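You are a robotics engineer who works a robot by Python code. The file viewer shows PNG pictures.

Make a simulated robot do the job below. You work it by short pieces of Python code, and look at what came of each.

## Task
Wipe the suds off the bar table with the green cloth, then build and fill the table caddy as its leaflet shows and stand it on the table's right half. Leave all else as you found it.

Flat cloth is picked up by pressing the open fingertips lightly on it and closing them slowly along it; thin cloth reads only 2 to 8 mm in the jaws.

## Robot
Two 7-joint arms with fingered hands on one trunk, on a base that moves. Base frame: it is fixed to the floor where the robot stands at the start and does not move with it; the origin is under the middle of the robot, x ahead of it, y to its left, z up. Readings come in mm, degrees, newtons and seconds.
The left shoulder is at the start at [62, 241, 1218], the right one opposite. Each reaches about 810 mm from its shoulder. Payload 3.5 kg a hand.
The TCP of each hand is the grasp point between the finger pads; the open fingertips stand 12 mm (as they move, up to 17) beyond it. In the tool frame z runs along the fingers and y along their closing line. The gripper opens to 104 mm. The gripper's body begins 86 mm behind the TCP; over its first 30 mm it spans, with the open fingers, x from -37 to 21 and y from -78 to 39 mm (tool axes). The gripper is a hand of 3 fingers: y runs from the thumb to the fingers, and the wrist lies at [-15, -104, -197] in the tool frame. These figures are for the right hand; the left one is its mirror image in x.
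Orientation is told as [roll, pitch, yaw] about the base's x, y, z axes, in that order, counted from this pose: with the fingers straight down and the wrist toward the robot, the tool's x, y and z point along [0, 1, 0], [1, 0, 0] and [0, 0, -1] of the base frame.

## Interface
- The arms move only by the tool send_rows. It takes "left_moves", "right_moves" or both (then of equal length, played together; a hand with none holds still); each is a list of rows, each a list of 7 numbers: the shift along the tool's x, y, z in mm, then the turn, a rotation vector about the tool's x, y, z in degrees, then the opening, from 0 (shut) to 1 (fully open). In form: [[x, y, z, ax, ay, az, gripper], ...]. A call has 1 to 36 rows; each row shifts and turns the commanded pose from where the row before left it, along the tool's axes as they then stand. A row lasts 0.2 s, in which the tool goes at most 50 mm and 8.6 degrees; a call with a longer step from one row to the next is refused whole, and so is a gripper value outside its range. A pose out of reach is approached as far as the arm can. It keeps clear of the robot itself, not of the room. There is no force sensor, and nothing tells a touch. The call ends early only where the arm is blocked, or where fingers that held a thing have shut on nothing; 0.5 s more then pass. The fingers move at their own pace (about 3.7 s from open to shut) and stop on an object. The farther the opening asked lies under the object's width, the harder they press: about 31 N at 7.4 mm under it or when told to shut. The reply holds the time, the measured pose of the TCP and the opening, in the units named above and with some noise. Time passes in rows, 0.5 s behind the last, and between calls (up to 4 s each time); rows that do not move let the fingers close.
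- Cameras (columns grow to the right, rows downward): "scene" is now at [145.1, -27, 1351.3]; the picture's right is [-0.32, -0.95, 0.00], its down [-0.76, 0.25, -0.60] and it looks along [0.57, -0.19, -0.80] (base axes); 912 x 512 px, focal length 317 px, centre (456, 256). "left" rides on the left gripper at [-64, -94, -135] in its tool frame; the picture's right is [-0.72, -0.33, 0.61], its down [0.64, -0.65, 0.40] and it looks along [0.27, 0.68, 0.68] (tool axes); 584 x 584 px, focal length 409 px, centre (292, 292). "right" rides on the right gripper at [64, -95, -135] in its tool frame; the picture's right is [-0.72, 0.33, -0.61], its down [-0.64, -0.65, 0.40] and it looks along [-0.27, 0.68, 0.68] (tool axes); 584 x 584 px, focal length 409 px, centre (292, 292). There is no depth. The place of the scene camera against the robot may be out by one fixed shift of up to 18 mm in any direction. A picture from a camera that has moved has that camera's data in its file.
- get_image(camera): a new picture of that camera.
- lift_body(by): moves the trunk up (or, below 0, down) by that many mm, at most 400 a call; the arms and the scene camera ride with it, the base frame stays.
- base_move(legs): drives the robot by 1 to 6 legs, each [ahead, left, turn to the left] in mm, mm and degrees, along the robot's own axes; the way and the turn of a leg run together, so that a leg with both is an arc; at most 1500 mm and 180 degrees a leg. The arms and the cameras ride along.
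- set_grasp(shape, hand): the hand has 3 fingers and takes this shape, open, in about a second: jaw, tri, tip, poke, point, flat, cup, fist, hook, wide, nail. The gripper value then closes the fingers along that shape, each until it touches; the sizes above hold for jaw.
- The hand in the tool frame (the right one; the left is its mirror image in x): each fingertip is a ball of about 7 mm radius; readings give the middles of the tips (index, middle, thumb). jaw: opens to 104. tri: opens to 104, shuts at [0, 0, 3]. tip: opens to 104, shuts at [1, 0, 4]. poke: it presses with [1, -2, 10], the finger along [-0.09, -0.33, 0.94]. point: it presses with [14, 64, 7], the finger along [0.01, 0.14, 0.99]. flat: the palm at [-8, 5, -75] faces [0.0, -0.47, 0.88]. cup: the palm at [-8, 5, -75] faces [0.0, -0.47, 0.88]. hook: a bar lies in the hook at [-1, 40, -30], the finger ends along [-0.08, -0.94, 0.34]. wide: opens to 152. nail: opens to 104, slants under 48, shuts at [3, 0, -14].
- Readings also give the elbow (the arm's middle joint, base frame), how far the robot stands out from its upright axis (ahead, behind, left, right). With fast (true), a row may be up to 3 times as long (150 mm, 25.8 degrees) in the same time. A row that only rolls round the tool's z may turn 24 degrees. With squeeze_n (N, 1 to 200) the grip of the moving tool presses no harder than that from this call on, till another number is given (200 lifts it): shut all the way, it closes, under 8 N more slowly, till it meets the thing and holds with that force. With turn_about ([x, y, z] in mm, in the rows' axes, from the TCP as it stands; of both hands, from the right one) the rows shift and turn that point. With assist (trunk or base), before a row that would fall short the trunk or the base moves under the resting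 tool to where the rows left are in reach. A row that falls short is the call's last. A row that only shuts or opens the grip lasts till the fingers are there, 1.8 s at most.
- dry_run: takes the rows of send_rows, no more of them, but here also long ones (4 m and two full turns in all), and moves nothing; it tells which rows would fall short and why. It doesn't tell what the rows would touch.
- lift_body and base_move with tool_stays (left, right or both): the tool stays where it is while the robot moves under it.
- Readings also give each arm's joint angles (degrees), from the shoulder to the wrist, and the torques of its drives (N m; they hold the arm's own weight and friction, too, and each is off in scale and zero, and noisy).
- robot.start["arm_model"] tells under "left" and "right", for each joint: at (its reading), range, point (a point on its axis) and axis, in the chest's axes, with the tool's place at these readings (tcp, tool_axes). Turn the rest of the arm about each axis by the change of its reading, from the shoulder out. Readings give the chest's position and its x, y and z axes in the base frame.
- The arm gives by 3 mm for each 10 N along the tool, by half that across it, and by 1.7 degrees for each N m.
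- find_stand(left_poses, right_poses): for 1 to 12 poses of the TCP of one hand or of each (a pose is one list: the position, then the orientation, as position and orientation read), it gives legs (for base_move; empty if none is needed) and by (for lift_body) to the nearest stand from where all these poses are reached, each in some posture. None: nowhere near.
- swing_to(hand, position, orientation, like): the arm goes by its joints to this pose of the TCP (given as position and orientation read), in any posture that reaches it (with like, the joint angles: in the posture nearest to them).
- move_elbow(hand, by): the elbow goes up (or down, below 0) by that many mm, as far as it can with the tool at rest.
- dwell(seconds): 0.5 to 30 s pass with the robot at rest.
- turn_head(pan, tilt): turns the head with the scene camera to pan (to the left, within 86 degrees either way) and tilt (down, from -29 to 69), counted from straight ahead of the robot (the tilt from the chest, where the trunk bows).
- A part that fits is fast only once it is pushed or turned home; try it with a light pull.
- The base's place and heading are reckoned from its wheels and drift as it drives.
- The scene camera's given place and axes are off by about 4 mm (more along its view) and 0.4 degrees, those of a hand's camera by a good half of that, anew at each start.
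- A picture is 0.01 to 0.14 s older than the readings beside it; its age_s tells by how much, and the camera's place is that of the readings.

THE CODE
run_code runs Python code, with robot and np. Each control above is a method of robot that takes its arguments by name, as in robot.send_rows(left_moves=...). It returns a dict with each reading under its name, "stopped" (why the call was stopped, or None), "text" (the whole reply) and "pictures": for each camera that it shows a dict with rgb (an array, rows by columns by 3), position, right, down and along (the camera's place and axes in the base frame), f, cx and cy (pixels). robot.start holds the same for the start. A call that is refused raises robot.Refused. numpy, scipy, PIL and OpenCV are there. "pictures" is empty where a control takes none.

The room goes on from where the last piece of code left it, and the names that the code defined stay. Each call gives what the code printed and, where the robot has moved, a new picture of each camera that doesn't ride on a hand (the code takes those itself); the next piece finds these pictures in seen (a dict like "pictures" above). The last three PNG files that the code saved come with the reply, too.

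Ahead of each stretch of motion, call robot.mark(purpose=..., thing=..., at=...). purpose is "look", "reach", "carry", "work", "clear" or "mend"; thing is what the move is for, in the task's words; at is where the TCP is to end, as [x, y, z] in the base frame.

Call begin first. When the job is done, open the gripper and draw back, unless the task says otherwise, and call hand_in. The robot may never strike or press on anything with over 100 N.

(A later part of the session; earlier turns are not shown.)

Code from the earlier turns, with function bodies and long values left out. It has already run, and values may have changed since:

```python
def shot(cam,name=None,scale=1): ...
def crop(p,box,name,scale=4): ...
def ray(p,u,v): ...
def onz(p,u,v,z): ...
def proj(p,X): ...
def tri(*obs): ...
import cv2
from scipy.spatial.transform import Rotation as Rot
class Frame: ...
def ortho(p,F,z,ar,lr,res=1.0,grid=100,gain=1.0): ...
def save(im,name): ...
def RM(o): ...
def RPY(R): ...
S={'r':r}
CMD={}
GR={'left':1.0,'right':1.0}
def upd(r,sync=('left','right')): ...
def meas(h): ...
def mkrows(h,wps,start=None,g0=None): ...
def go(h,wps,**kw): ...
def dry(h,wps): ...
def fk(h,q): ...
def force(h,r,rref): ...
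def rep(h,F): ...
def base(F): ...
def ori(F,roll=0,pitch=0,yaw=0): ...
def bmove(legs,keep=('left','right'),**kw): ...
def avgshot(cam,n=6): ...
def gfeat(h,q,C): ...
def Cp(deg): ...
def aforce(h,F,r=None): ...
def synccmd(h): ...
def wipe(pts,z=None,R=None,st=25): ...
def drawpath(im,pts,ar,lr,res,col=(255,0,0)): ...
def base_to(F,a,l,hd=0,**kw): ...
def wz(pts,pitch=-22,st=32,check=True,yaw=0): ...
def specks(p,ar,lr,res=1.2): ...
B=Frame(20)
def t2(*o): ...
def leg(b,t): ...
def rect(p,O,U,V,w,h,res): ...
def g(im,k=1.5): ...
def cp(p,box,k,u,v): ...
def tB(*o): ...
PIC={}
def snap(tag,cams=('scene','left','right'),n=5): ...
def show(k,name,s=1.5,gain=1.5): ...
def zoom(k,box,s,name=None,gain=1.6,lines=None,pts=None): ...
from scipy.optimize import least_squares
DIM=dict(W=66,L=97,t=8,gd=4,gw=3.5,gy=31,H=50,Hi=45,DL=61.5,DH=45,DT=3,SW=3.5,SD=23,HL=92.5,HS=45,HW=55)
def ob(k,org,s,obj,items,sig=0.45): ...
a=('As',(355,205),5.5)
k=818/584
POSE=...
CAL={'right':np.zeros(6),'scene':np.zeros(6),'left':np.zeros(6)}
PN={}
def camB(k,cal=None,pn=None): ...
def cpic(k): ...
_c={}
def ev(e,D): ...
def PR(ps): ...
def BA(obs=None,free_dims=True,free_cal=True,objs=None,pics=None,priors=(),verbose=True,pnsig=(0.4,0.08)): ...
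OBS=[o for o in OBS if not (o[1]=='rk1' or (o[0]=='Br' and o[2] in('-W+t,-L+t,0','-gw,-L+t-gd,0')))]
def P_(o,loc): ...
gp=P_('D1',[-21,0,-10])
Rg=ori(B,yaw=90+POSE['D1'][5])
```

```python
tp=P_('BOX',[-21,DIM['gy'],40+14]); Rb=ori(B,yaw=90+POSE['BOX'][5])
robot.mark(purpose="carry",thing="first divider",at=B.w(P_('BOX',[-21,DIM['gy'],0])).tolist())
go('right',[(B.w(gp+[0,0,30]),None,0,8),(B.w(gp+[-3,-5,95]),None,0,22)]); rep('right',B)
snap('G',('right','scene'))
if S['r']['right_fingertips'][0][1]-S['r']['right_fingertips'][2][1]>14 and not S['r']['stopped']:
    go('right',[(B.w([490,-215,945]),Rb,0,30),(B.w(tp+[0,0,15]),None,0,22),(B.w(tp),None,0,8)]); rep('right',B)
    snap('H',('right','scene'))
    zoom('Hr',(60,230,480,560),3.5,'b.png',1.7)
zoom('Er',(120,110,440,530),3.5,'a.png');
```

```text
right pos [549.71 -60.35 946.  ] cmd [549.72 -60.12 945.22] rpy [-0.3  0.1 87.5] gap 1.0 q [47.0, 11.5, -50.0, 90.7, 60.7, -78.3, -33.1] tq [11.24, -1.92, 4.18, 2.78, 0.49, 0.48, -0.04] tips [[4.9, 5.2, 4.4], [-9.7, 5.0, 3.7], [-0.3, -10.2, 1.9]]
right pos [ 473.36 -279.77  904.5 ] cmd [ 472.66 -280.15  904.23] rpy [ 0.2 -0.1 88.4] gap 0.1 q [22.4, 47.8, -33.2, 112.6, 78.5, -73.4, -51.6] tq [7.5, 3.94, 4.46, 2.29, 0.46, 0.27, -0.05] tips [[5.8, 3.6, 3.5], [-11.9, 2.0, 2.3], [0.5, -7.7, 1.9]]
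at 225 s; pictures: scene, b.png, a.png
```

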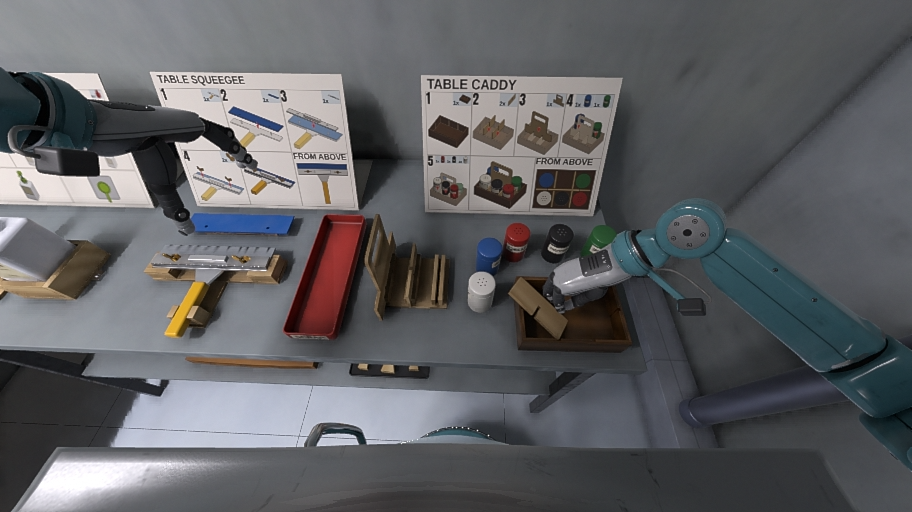

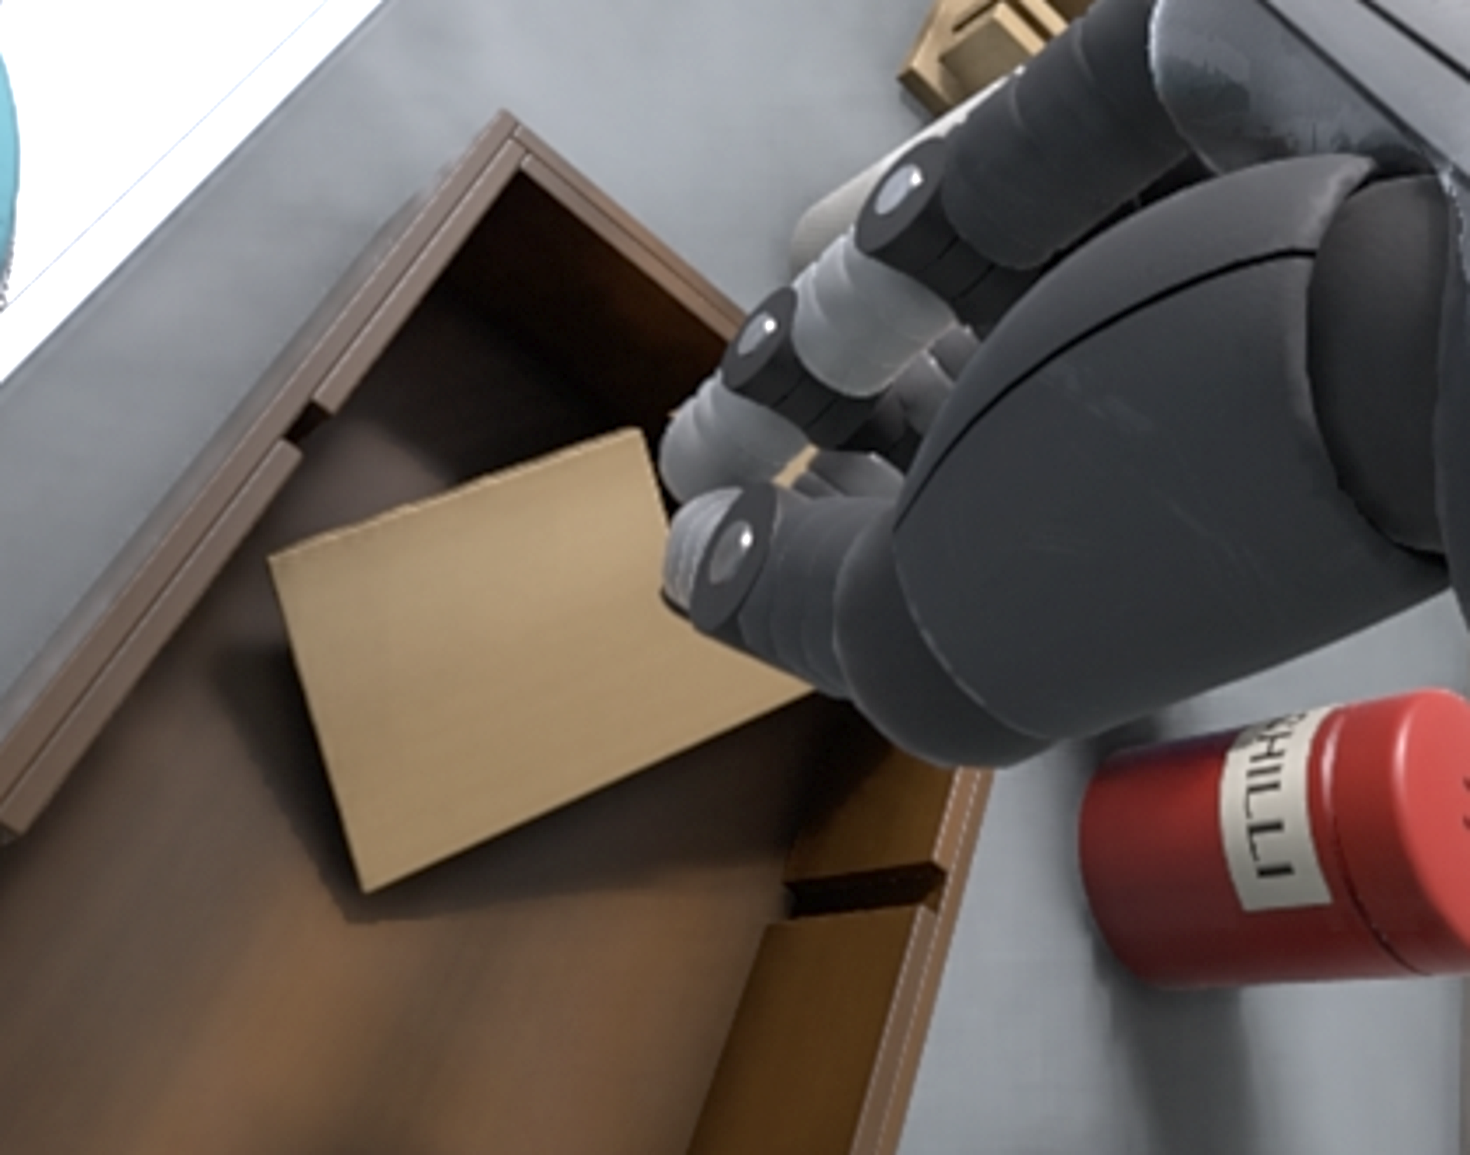

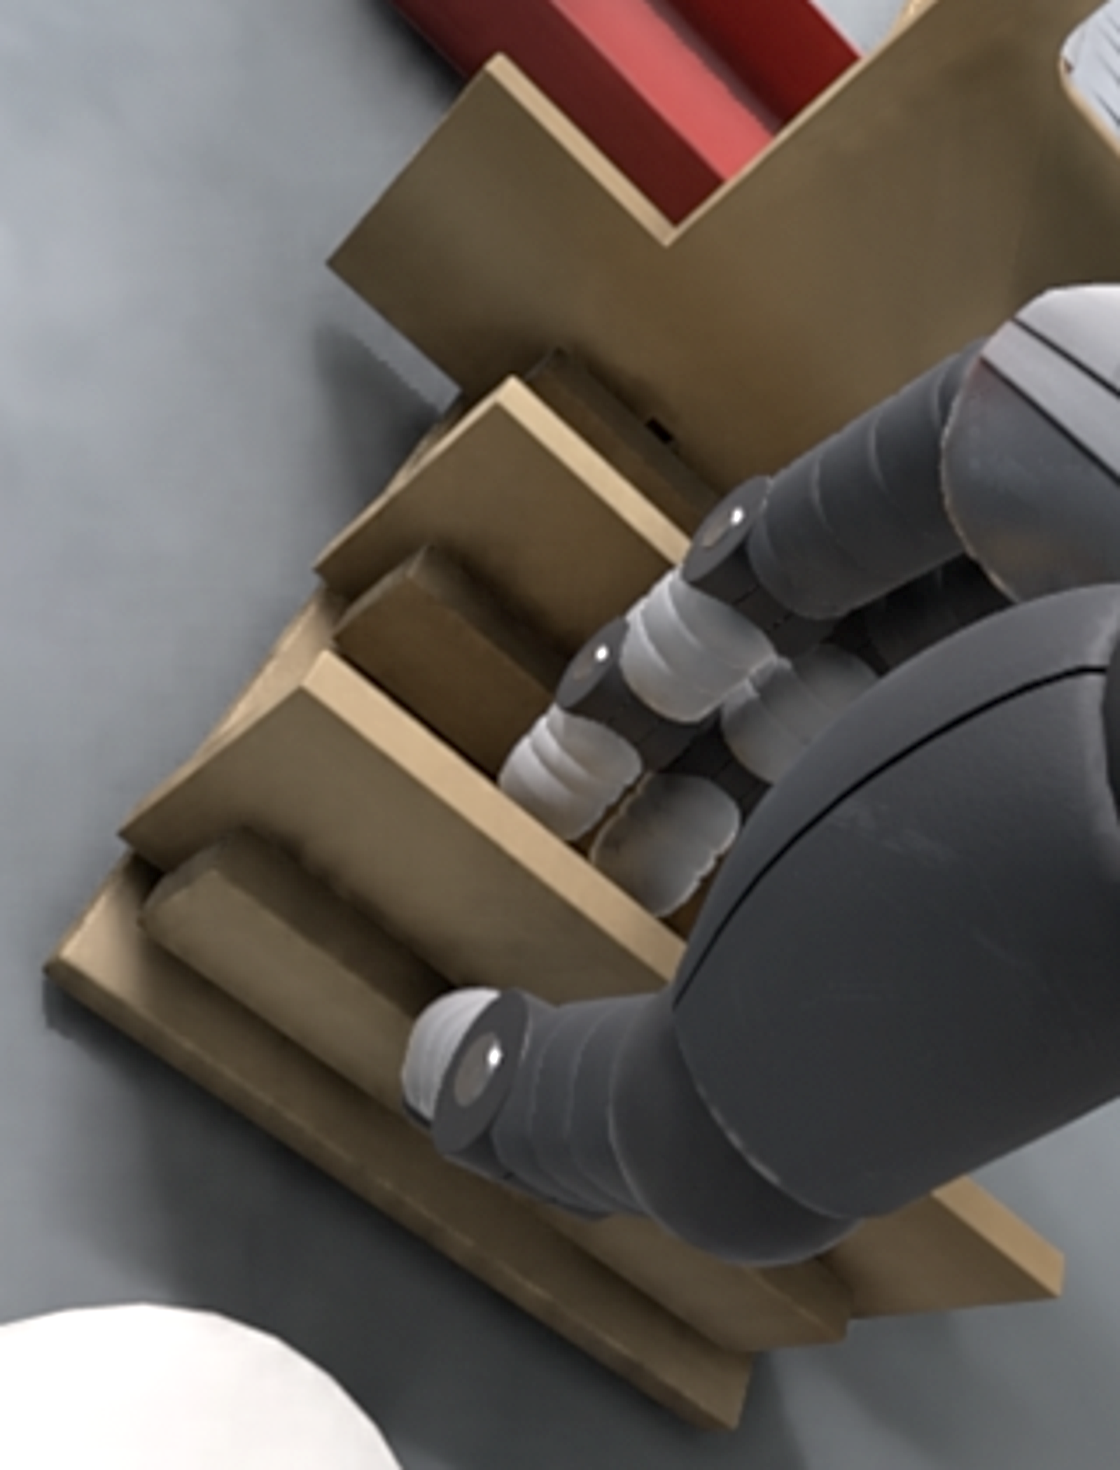

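```python
show('Gr','a.png',2)
save(np.vstack([zoom(k,(355,205,645,360),4) for k in ('As','Gs','Hs')]),'b.png')
print(S['r']['text'])
```

```text
clock: 224.9
left_position: [427.7, 377.4, 1119.3]
left_orientation: [-0.1, 0.0, 5.2]
left_finger_gap: 95.6
left_shape: jaw
left_fingertips: [[-5.9, 58.7, 2.8], [11.1, 58.9, 3.9], [-0.7, -58.8, 0.5]]
left_joint angles: [32.5, 53.2, -3.7, 132.0, 61.4, -99.5, 25.4]
left_joint torques: [7.9, 6.29, 5.64, 1.14, -0.23, 0.33, -0.03]
left_elbow: [124.1, 461.9, 1132.4]
right_position: [540.5, -101.0, 904.5]
right_orientation: [0.2, -0.1, 108.4]
right_finger_gap: 0.1
right_shape: jaw
right_fingertips: [[5.8, 3.6, 3.5], [-11.9, 2.0, 2.3], [0.5, -7.7, 1.9]]
right_joint angles: [22.4, 47.8, -33.2, 112.6, 78.5, -73.4, -51.6]
right_joint torques: [7.5, 3.94, 4.46, 2.29, 0.46, 0.27, -0.05]
right_elbow: [427.0, -421.3, 1084.6]
right joints allow a turn about the tool's z of: [150.0, -170.0]
trunk travel left (down, up): [-375.0, 379.0]
robot x, y, heading: [142.4, -44.4, 20.0]
stands out: [492.0, 240.0, 559.0, 531.0]
chest position: [168.1, -35.1, 1281.2]
chest axes: [[0.9364, 0.3427, -0.0752], [-0.3437, 0.9391, 0.0], [0.0707, 0.0258, 0.9972]]
head pan, tilt: [0.0, 55.9]
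at 225 s; pictures: a.png, b.png
```

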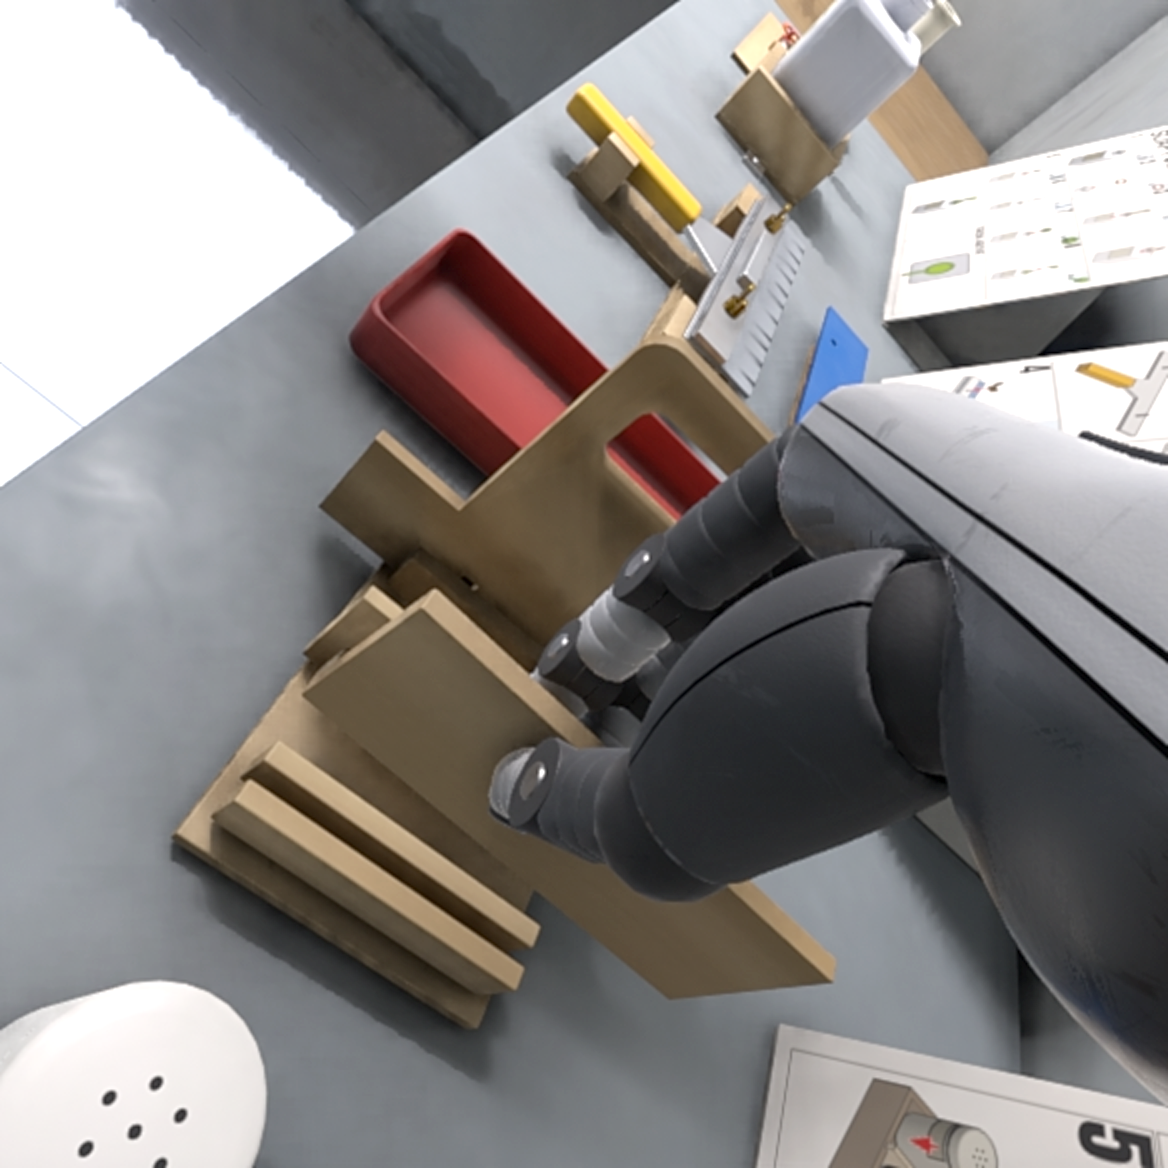

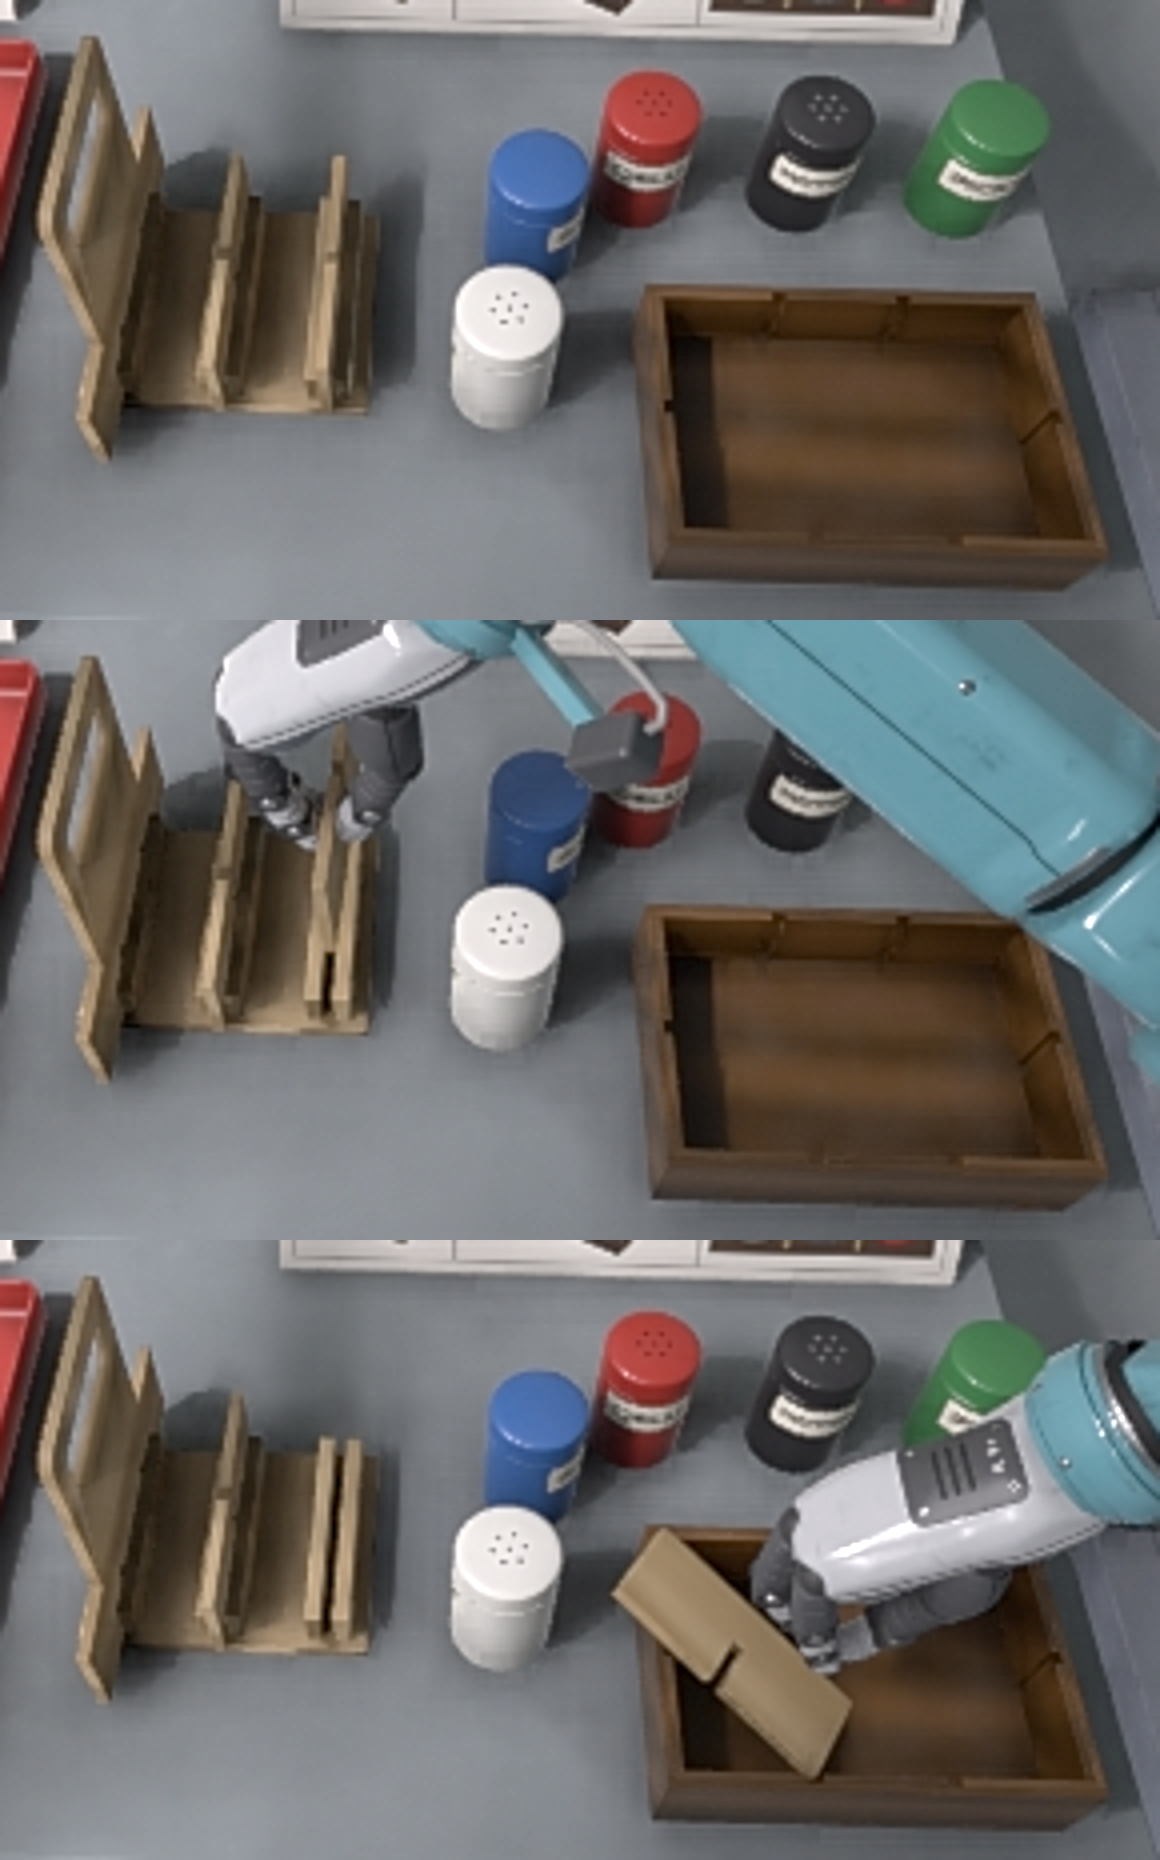

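```python
a=('Er',(120,110),3.5)
ob(*a,'D1',[('-DL,-DT,0',302,684),('-DL,DT,0',327,650),('-DL,-DT,-DH',118,833),('DL,-DT,0',1062,1298),('DL,DT,0',1064,1253)])
ob(*a,'D2',[('-DL,-DT,0',496,397),('-DL,DT,0',513,374),('-DL,-DT,-DH',314,569)])
ob(*a,'HP',[('-HL,-DT,0',327,263),('-HL,-DT,HS',486,66),('-HL,DT,HS',501,52),('-HW,-DT,HS',667,245)])
ob('Er',(0,0),818/584,'lf1',[('',686,722)],0.7)
a=('Gr',(0,0),2)
ob(*a,'white',[('',134.5,1131.5)],0.3); ob(*a,'HP',[('-HL,-DT,0',320,508),('-HW,-DT,HS',459,511)]); ob(*a,'lf1',[('',780,1023)],0.7)
ob(*a,'D1G',[('-DL,-DT,0',421,604),('-DL,DT,0',436,588),('-DL,-DT,-DH',303,695),('DL,-DT,0',833,982),('DL,DT,0',835,958),('DL,-DT,-DH',670,999)])
a=('Hr',(60,230),3.5)
ob(*a,'BOX',[('-W,L,0',503,109),('-W+t,L-t,0',520,171),('-W+t,gy+gw,0',332,415),('-W+t-gd,gy+gw,0',312,398),('-W+t,gy-gw,0',303,453),('-W+t-gd,gy-gw,0',283,436),('-W+t,-gy+gw,0',22,833),('W-t,gy+gw,0',929,861),('W-t+gd,gy+gw,0',948,874),('W-t+gd,gy-gw,0',937,913),('W-t,gy-gw,0',918,902),('W-t,gy-gw,-Hi',768,925),('W-t,gy+gw,-Hi',783,885)])
ob(*a,'D1H',[('-DL,-DT,0',270,558),('-DL,-DT,-DH',364,892)])
ob('Hs',(355,205-310),4,'D1H',[('-DL,-DT,-DH',853,1699),('DL,-DT,0',611,1592),('DL,-DT,-DH',664,1527),('SW,-DT,0',712,1681),('SW,-DT,-SD',735,1642),('-SW,-DT,-SD',743,1649)])
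POSE['D1G']=[570,-60,950,0,12,-2]; POSE['D1H']=[490,-235,840,-90,-20,40]
BA()
print('G corner',P_('D1G',[62.9,0,-50.3]))
d=np.abs(PIC['As']['rgb'].astype(float)*(PIC['Hs']['rgb'][330:350,400:500].mean()/PIC['As']['rgb'][330:350,400:500].mean())-PIC['Hs']['rgb'])
q=dict(PIC['Hs']); q['rgb']=np.clip(d*4,0,255).astype(np.uint8); zoom(q,(355,205,645,360),4,'a.png')
zoom('Hs',(495,265,595,355),12,'b.png');
```

```text
rms px 0.3444010880980608
P BOX [ 492.32 -311.96  850.7    -0.11   -0.09   -1.67] +- [0.7  0.69 2.48 0.09 0.1  0.11]
P D1 [572.84 -56.78 861.26   0.35  -0.38  -2.38] +- [0.86 0.9  2.44 0.33 0.2  0.2 ]
P D1G [571.31 -64.47 955.49  -2.32   1.83  -4.9 ] +- [0.9  0.93 2.43 0.32 0.27 0.24]
P D1H [ 479.44 -239.84  841.18  -79.66  -18.14   50.47] +- [0.98 1.02 3.37 2.07 0.92 0.37]
P D2 [574.93  -1.15 860.61  -0.46  -0.45  -2.95] +- [0.93 1.09 2.49 0.49 0.23 0.33]
P HP [577.32  51.85 811.12  -0.55  -0.69  -3.33] +- [1.02 1.44 2.6  1.13 0.25 0.43]
P black [ 647.57 -315.25  886.32] +- [1.32 0.89 2.67]
P lf1 [776.89 -15.1  806.53] +- [2.31 1.54 3.  ]
P lf2 [ 758.11 -434.04  813.02] +- [3.51 1.81 4.96]
P red [ 651.71 -225.12  886.42] +- [1.38 0.99 2.7 ]
P rk2 [631.86 -78.56 809.56] +- [1.55 1.31 3.08]
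P white [ 529.26 -143.49  885.62] +- [0.74 0.75 2.4 ]
N Ar [-0.17  0.26 -0.12 -0.08 -0.06 -0.03] +- [0.4  0.41 0.4  0.08 0.08 0.08]
N As [-0.01 -0.01 -0.02  0.01 -0.01 -0.  ] +- [0.39 0.39 0.4  0.07 0.07 0.08]
N Br [ 0.43 -0.19  0.49  0.08  0.   -0.13] +- [0.37 0.35 0.4  0.06 0.06 0.06]
N Cr [-0.54 -0.13 -0.16 -0.03  0.02  0.05] +- [0.34 0.29 0.27 0.05 0.06 0.06]
N Dr [-0.25 -0.15  0.27 -0.04 -0.02  0.03] +- [0.3  0.31 0.3  0.06 0.06 0.06]
N Er [ 0.11  0.22  0.2  -0.    0.02  0.05] +- [0.3  0.31 0.35 0.06 0.07 0.06]
N Gr [ 0.27 -0.13 -0.39  0.02  0.03  0.05] +- [0.33 0.32 0.34 0.06 0.06 0.07]
N Hr [ 0.13  0.14 -0.25  0.06  0.01 -0.04] +- [0.34 0.34 0.32 0.07 0.07 0.06]
N Hs [ 0.01  0.02  0.02 -0.01  0.01  0.01] +- [0.39 0.39 0.4  0.07 0.07 0.08]
C right [ 0.63  0.3   0.69  0.05  0.06 -0.03] +- [1.49 1.11 1.72 0.1  0.11 0.1 ]
C scene [ 5.11  9.34 -5.11  0.08 -0.1   0.23] +- [2.57 2.9  2.43 0.23 0.23 0.15]
C left [-0. -0.  0. -0.  0. -0.] +- [2.   2.   3.   0.25 0.25 0.25]
{'W': 67.7, 'L': 97.79, 't': 7.71, 'gd': 3.74, 'gw': 3.49, 'gy': 30.95, 'H': 47.68, 'Hi': 39.9, 'DL': 62.74, 'DH': 50.81, 'DT': 2.87, 'SW': 3.46, 'SD': 26.74, 'HL': 92.58, 'HS': 50.85, 'HW': 54.15}
  out ('Hr', 'BOX', '-W+t,L-t,0') [-0.6  -1.28]
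G corner [632.18 -71.73 903.25]
at 225 s; pictures: a.png, b.png
```

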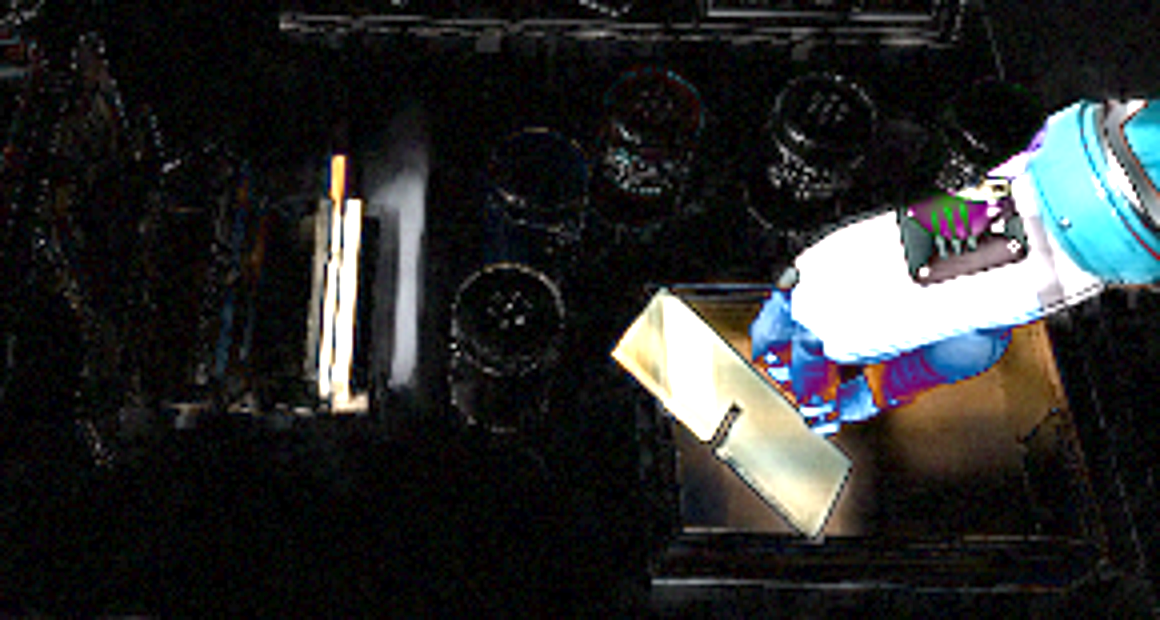

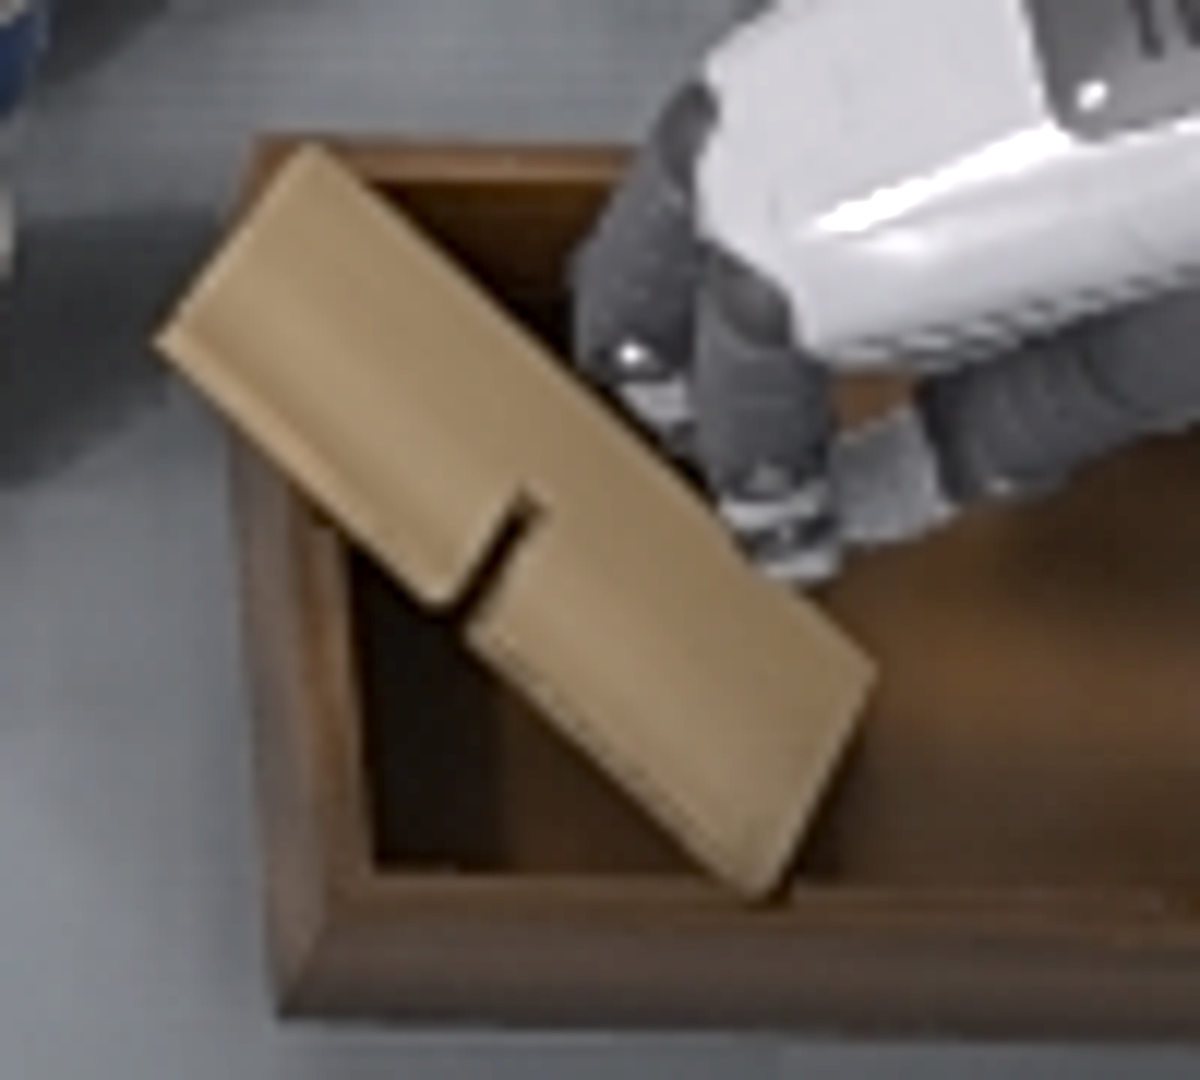

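```python
def graspR(o,x,y,z): return B.R@PR(POSE[o])@np.array([x,y,z],float).T
Rp=graspR('D1H',[-1,0,0],[0,0,1],[0,1,0]); pp=P_('D1H',[-28,-3,-25.4]); print(pp,RPY(Rp))
RH=ori(B,pitch=-45,yaw=90); ph=np.array([462,-295,950.])
w=[(B.w(pp)-Rp[:,2]*55,Rp,0.62,25,10)]
print(dry('right',w+[(B.w(pp),Rp,0.6,50),(B.w(pp+[0,0,70]),Rp,0.6,50),(B.w(ph),RH,0.6,50)]))
RL=ori(B,pitch=-45,yaw=-90)
print(dry('left',[(B.w([512,-240,1005]),RL,0.3,50),(B.w([512,-285,960]),RL,0.3,50),(B.w([514,-282,900]),ori(B,yaw=-91.7),0.3,50),(B.w([514,-282,845]),None,0.3,50)]))
```

```text
[ 482.51 -276.23  830.94] [-18.42  -9.82 163.72]
every row is in reach
right fingertips at the last pose, as now bent (base frame): [[528.0, -119.0, 947.0], [543.0, -112.0, 949.0], [537.0, -123.0, 941.0]]
every row is in reach
left fingertips at the last pose, as now bent (base frame): [[593.0, -147.0, 842.0], [609.0, -142.0, 841.0], [561.0, -33.0, 844.0]]
at 227 s; pictures: scene
```

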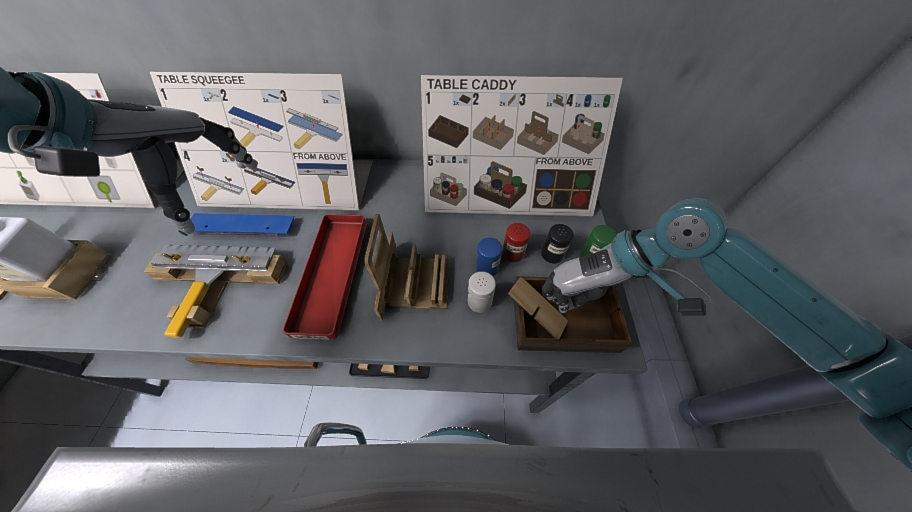

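```python
robot.mark(purpose="mend",thing="first divider, fallen in the box",at=B.w(pp).tolist())
go('right',w); rep('right',B); snap('I',('right','scene'))
zoom('Ir',(60,130,480,560),3.2,'a.png',1.7);
```

```text
right pos [ 479.69 -296.01  882.  ] cmd [ 479.4  -295.5   882.35] rpy [-18.7  -9.7 143.7] gap 63.1 q [32.5, 40.8, -37.9, 86.6, 97.6, -96.1, -120.9] tq [8.34, 4.51, 4.49, 2.3, 0.66, 0.03, -0.01] tips [[5.4, 37.3, 4.0], [-11.3, 38.6, 3.4], [-0.5, -39.8, 3.5]]
at 230 s; pictures: scene, a.png
```

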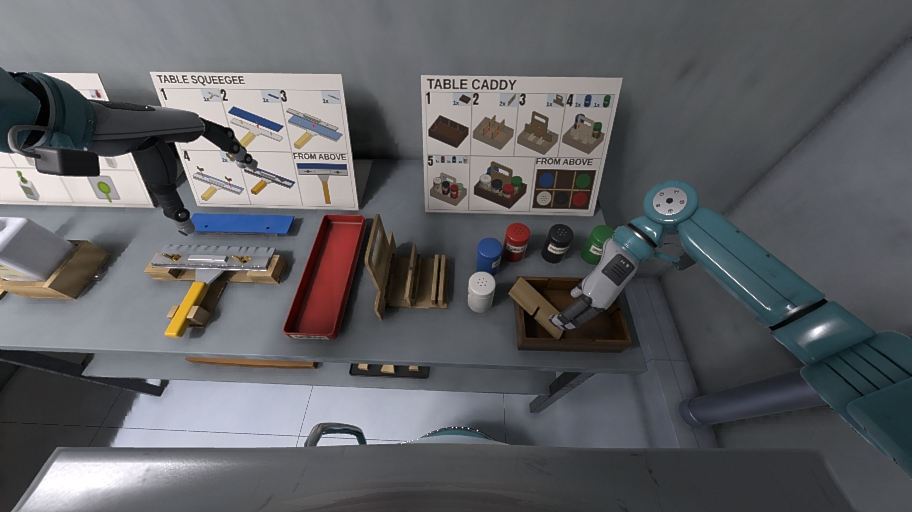

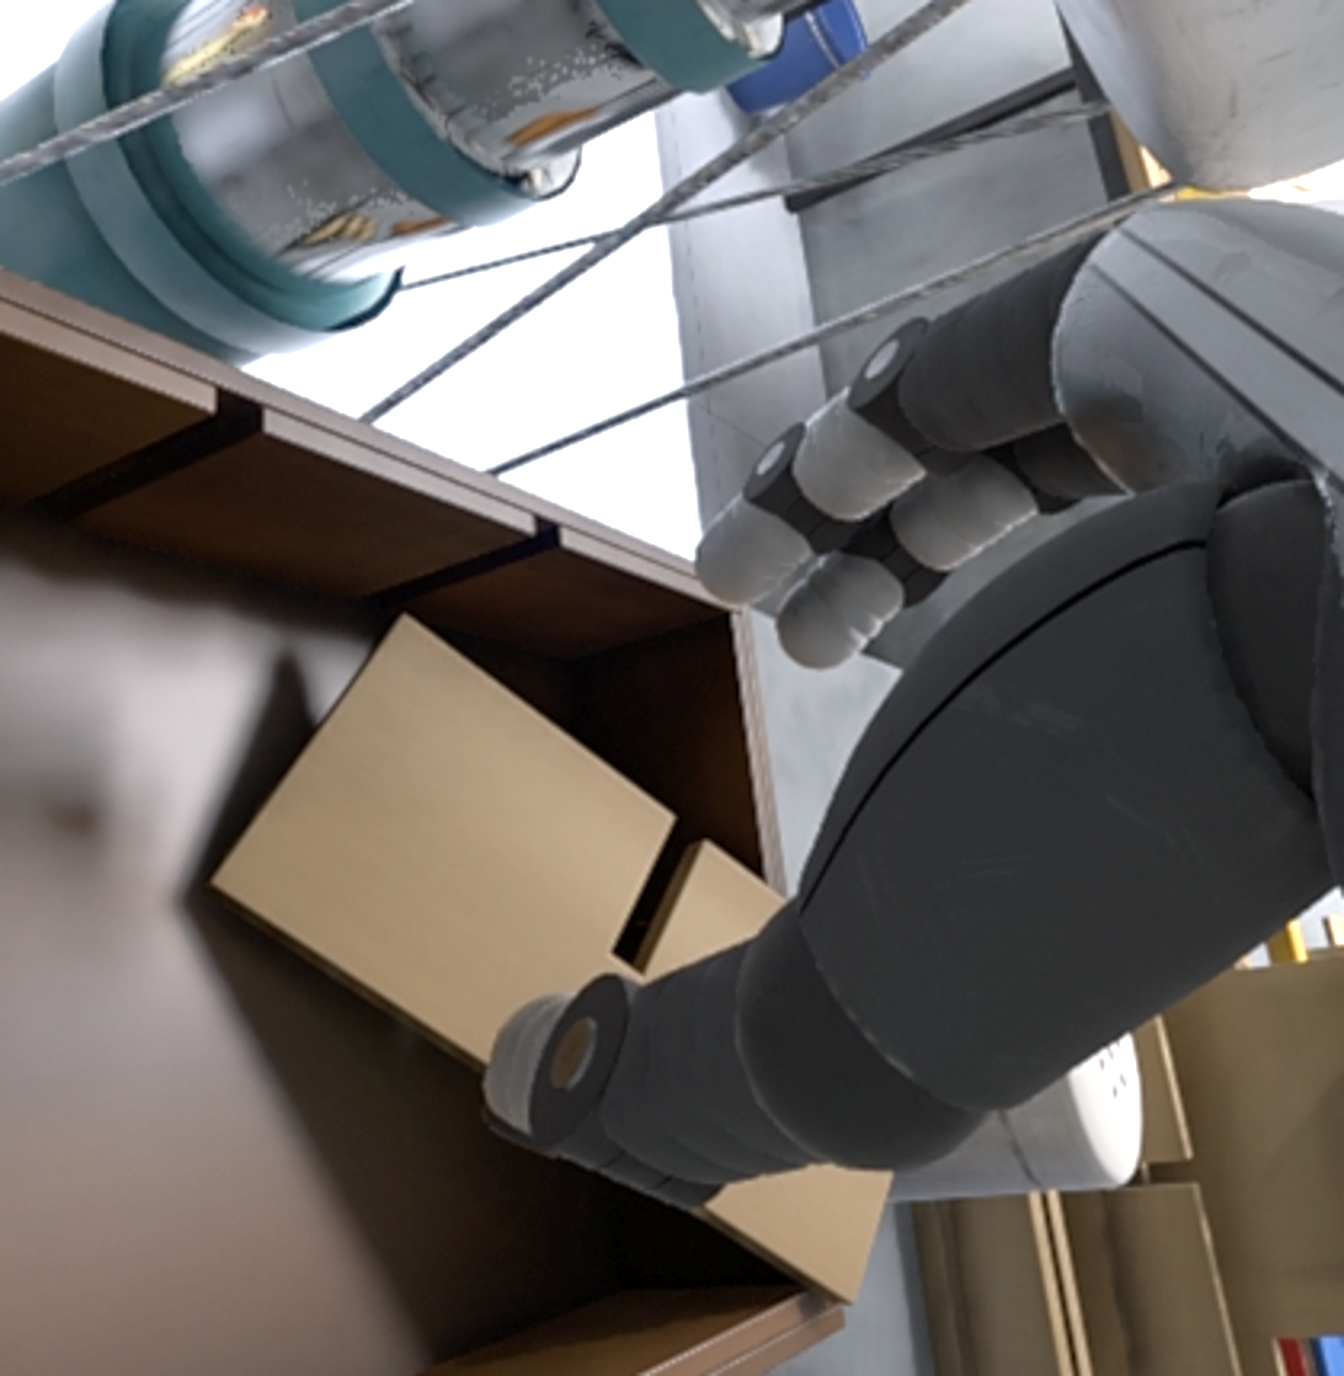

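```python
a=('Ir',(60,130),3.2)
ob(*a,'D1H',[('-DL,-DT,0',405,612),('-DL,-DT,-DH',210,881),('-SW,-DT,0',678,819),('SW,-DT,0',704,839),('-SW,-DT,-SD',612,953),('DL,-DT,-DH',851,1303)])
ob(*a,'BOX',[('-W+t,-gy-gw,0',216,415),('-W+t-gd,-gy-gw,0',217,388),('-W+t,-gy+gw,0',263,434),('-W+t-gd,-gy+gw,0',263,407),('-W+t,gy-gw,0',535,536),('-W+t-gd,gy-gw,0',537,517),('-W+t,gy+gw,0',560,546),('-W+t-gd,gy+gw,0',560,526),('-W+t,L-t,0',731,613),('W,L,0',846,1330)])
BA()
Rp=graspR('D1H',[-1,0,0],[0,0,1],[0,1,0]); pp=P_('D1H',[-28,-3,-25.4]); print(pp,RPY(Rp))
print([P_('D1H',[x,2.9,z]) for x in(-62.7,62.7) for z in (0,-50.8)])
print([B.l(B.w(pp)+Rp@np.array(t)) for t in S['r']['right_fingertips']])
```

```text
rms px 0.3586711083690892
P BOX [ 492.08 -312.12  850.53   -0.11   -0.06   -1.66] +- [0.45 0.47 1.72 0.08 0.09 0.1 ]
P D1 [572.96 -56.66 860.17   0.49  -0.35  -2.37] +- [0.66 0.64 1.8  0.28 0.19 0.19]
P D1G [571.48 -64.18 954.36  -2.25   1.72  -5.  ] +- [0.68 0.67 1.84 0.29 0.24 0.21]
P D1H [ 478.07 -241.39  845.28  -75.31  -19.36   50.75] +- [0.48 0.55 1.77 0.54 0.32 0.21]
P D2 [575.07  -0.93 859.44  -0.23  -0.45  -2.98] +- [0.74 0.85 1.87 0.41 0.22 0.32]
P HP [577.34  51.94 809.96  -0.67  -0.66  -3.35] +- [0.85 1.27 2.01 1.13 0.24 0.43]
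P black [ 647.4  -315.3   885.63] +- [1.12 0.65 2.08]
P lf1 [777.16 -15.03 805.31] +- [2.16 1.28 2.45]
P lf2 [ 758.46 -434.12  811.32] +- [3.42 1.65 4.63]
P red [ 651.58 -225.23  885.69] +- [1.21 0.75 2.12]
P rk2 [631.83 -78.63 808.64] +- [1.44 1.12 2.58]
P white [ 529.25 -143.51  884.73] +- [0.56 0.52 1.76]
N Ar [-0.14  0.25 -0.11 -0.08 -0.06 -0.03] +- [0.39 0.41 0.4  0.08 0.07 0.08]
N As [-0.09  0.04 -0.02 -0.01 -0.05 -0.  ] +- [0.39 0.39 0.4  0.06 0.07 0.08]
N Br [ 0.46 -0.2   0.56  0.09  0.02 -0.15] +- [0.36 0.34 0.41 0.06 0.06 0.06]
N Cr [-0.53 -0.12 -0.22 -0.02  0.02  0.04] +- [0.33 0.27 0.27 0.05 0.06 0.06]
N Dr [-0.24 -0.15  0.23 -0.04 -0.02  0.03] +- [0.3  0.31 0.3  0.06 0.06 0.06]
N Er [ 0.07  0.25  0.22 -0.01  0.02  0.05] +- [0.3  0.31 0.35 0.06 0.07 0.06]
N Gr [ 0.28 -0.14 -0.4   0.03  0.04  0.05] +- [0.33 0.32 0.34 0.06 0.06 0.07]
N Hr [ 0.2   0.08 -0.38  0.07  0.01 -0.04] +- [0.32 0.29 0.32 0.07 0.07 0.06]
N Hs [ 0.1  -0.03  0.01  0.01  0.04  0.01] +- [0.39 0.39 0.4  0.06 0.07 0.08]
N Ir [-0.11  0.07  0.16 -0.04 -0.03  0.01] +- [0.36 0.37 0.36 0.07 0.07 0.07]
C right [ 0.24  0.52  1.28  0.01  0.01 -0.03] +- [1.28 0.59 1.33 0.09 0.09 0.09]
C scene [ 6.83  8.73 -4.95  0.01 -0.19  0.24] +- [2.5  2.8  2.14 0.22 0.22 0.14]
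C left [ 0. -0.  0. -0. -0.  0.] +- [2.   2.   3.   0.25 0.25 0.25]
{'W': 67.56, 'L': 97.56, 't': 7.7, 'gd': 3.71, 'gw': 3.48, 'gy': 30.87, 'H': 47.77, 'Hi': 39.86, 'DL': 62.85, 'DH': 51.22, 'DT': 2.86, 'SW': 3.35, 'SD': 26.58, 'HL': 92.65, 'HS': 50.86, 'HW': 54.17}
  out ('Hr', 'BOX', '-W+t,L-t,0') [-0.54 -1.35]
  out ('Hs', 'D1H', 'DL,-DT,0') [ 1.87 -0.39]
[ 481.72 -276.97  832.66] [-19.96 -13.84 165.71]
[array([ 440.66, -286.01,  821.85]), array([ 481.42, -313.8 ,  809.7 ]), array([ 515.52, -194.4 ,  863.41]), array([ 556.28, -222.18,  851.26])]
[array([ 448.6 , -258.87,  836.15]), array([ 457.52, -246.21,  842.54]), array([ 513.97, -296.94,  820.11])]
at 230 s; pictures: none, as the robot has not moved
```

```python
go('right',[(B.w(pp)-Rp[:,2]*15,Rp,0.59,14),(B.w(pp),Rp,0.59,6)]); rep('right',B); print(aforce('right',B))
snap('J',('right',),2)
go('right',[(None,None,0.0,10,1),(None,None,0,10,2)],squeeze_n=8); rep('right',B)
snap('K',('right',),2)
if S['r']['right_finger_gap']>42:
    go('right',[(B.w(pp+[0,-4,22]),None,0,7)]); rep('right',B)
snap('L',('right',),2)
save(np.hstack([zoom(k,(80,200,450,560),1.5) for k in ('Jr','Kr','Lr')]),'a.png')
```

```text
right pos [ 482.34 -277.61  831.6 ] cmd [ 481.72 -276.97  832.66] rpy [-19.9 -13.5 145.7] gap 61.7 q [33.9, 33.1, -41.0, 71.5, 95.5, -96.4, -131.3] tq [9.83, 3.3, 3.83, 2.47, 0.7, -0.1, 0.03] tips [[5.4, 37.3, 4.0], [-11.3, 38.3, 3.6], [-0.2, -39.3, 2.7]]
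[ 0.37 -1.22  0.65]
right pos [ 482.24 -277.89  831.8 ] cmd [ 481.72 -276.97  832.66] rpy [-19.8 -13.6 145.8] gap 46.5 q [33.9, 33.2, -40.9, 71.6, 95.5, -96.4, -131.3] tq [9.66, 3.22, 3.78, 2.37, 0.72, -0.13, -0.02] tips [[6.2, 30.0, 3.4], [-11.6, 29.6, 3.6], [0.3, -33.2, 2.7]]
right pos [ 480.87 -280.48  854.3 ] cmd [ 481.72 -280.97  854.66] rpy [-20.1 -13.8 145.9] gap 46.4 q [33.6, 35.3, -39.5, 76.0, 97.2, -97.6, -128.3] tq [9.25, 2.77, 4.09, 2.2, 0.83, -0.2, -0.08] tips [[6.2, 30.0, 3.4], [-11.6, 29.6, 3.6], [0.3, -33.2, 2.7]]
at 237 s; pictures: scene, a.png
```

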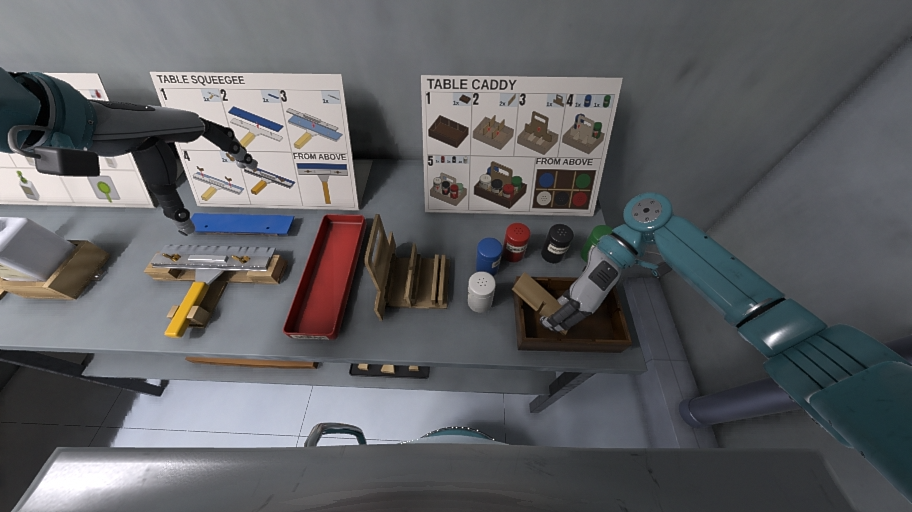

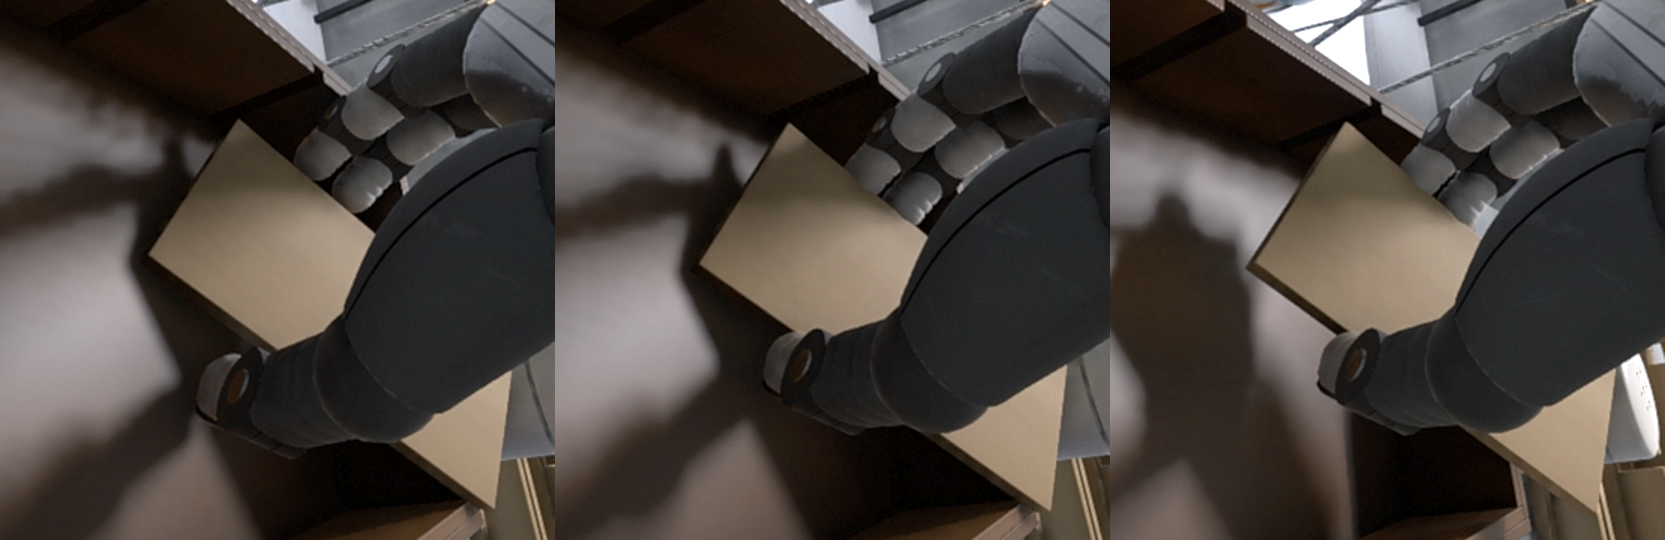

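```python
def go2(wl,wr,**kw):
    a,ea,ga=mkrows('left',wl); b,eb,gb=mkrows('right',wr); n=max(len(a),len(b))
    a+=[[0,0,0,0,0,0,ga]]*(n-len(a)); b+=[[0,0,0,0,0,0,gb]]*(n-len(b))
    for i in range(0,n,36):
        r=robot.send_rows(left_moves=a[i:i+36],right_moves=b[i:i+36],**kw); S['r']=r
        if r['stopped']:
            upd(r); GR.update(left=ga,right=gb); print(r['text']); return r
    CMD['left']=ea;CMD['right']=eb;GR.update(left=ga,right=gb); return r
go2([(B.w([505,-120,1060]),ori(B,pitch=-35,yaw=-80),0.4,30),(B.w([512,-230,1008]),RL,0.26,22)],
    [(B.w([475,-288,905]),None,0,12),(B.w(ph),RH,0,10,13)])
rep('left',B);rep('right',B); snap('M')
show('Mr','a.png',2.4); show('Ml','b.png',2.4)
```

```text
left pos [ 512.24 -231.14 1007.7 ] cmd [ 512. -230. 1008.] rpy [  0.5 -45.  -90.2] gap 28.5 q [32.5, 7.8, -44.1, 91.1, 89.7, -49.5, -61.3] tq [9.28, -2.53, 3.9, 4.91, 0.54, 0.28, 0.02] tips [[-6.0, 19.7, 3.9], [10.9, 20.7, 3.9], [0.4, -20.5, 3.5]]
right pos [ 461.42 -294.15  951.  ] cmd [ 462. -295.  950.] rpy [ -0.2 -45.   89.9] gap 46.8 q [7.4, 47.8, -16.5, 92.3, 130.6, -76.1, -96.0] tq [6.07, 6.68, 4.51, 2.25, 0.96, -0.13, -0.07] tips [[6.0, 28.9, 4.6], [-11.6, 29.6, 3.6], [0.3, -33.2, 2.7]]
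at 243 s; pictures: scene, a.png, b.png
```

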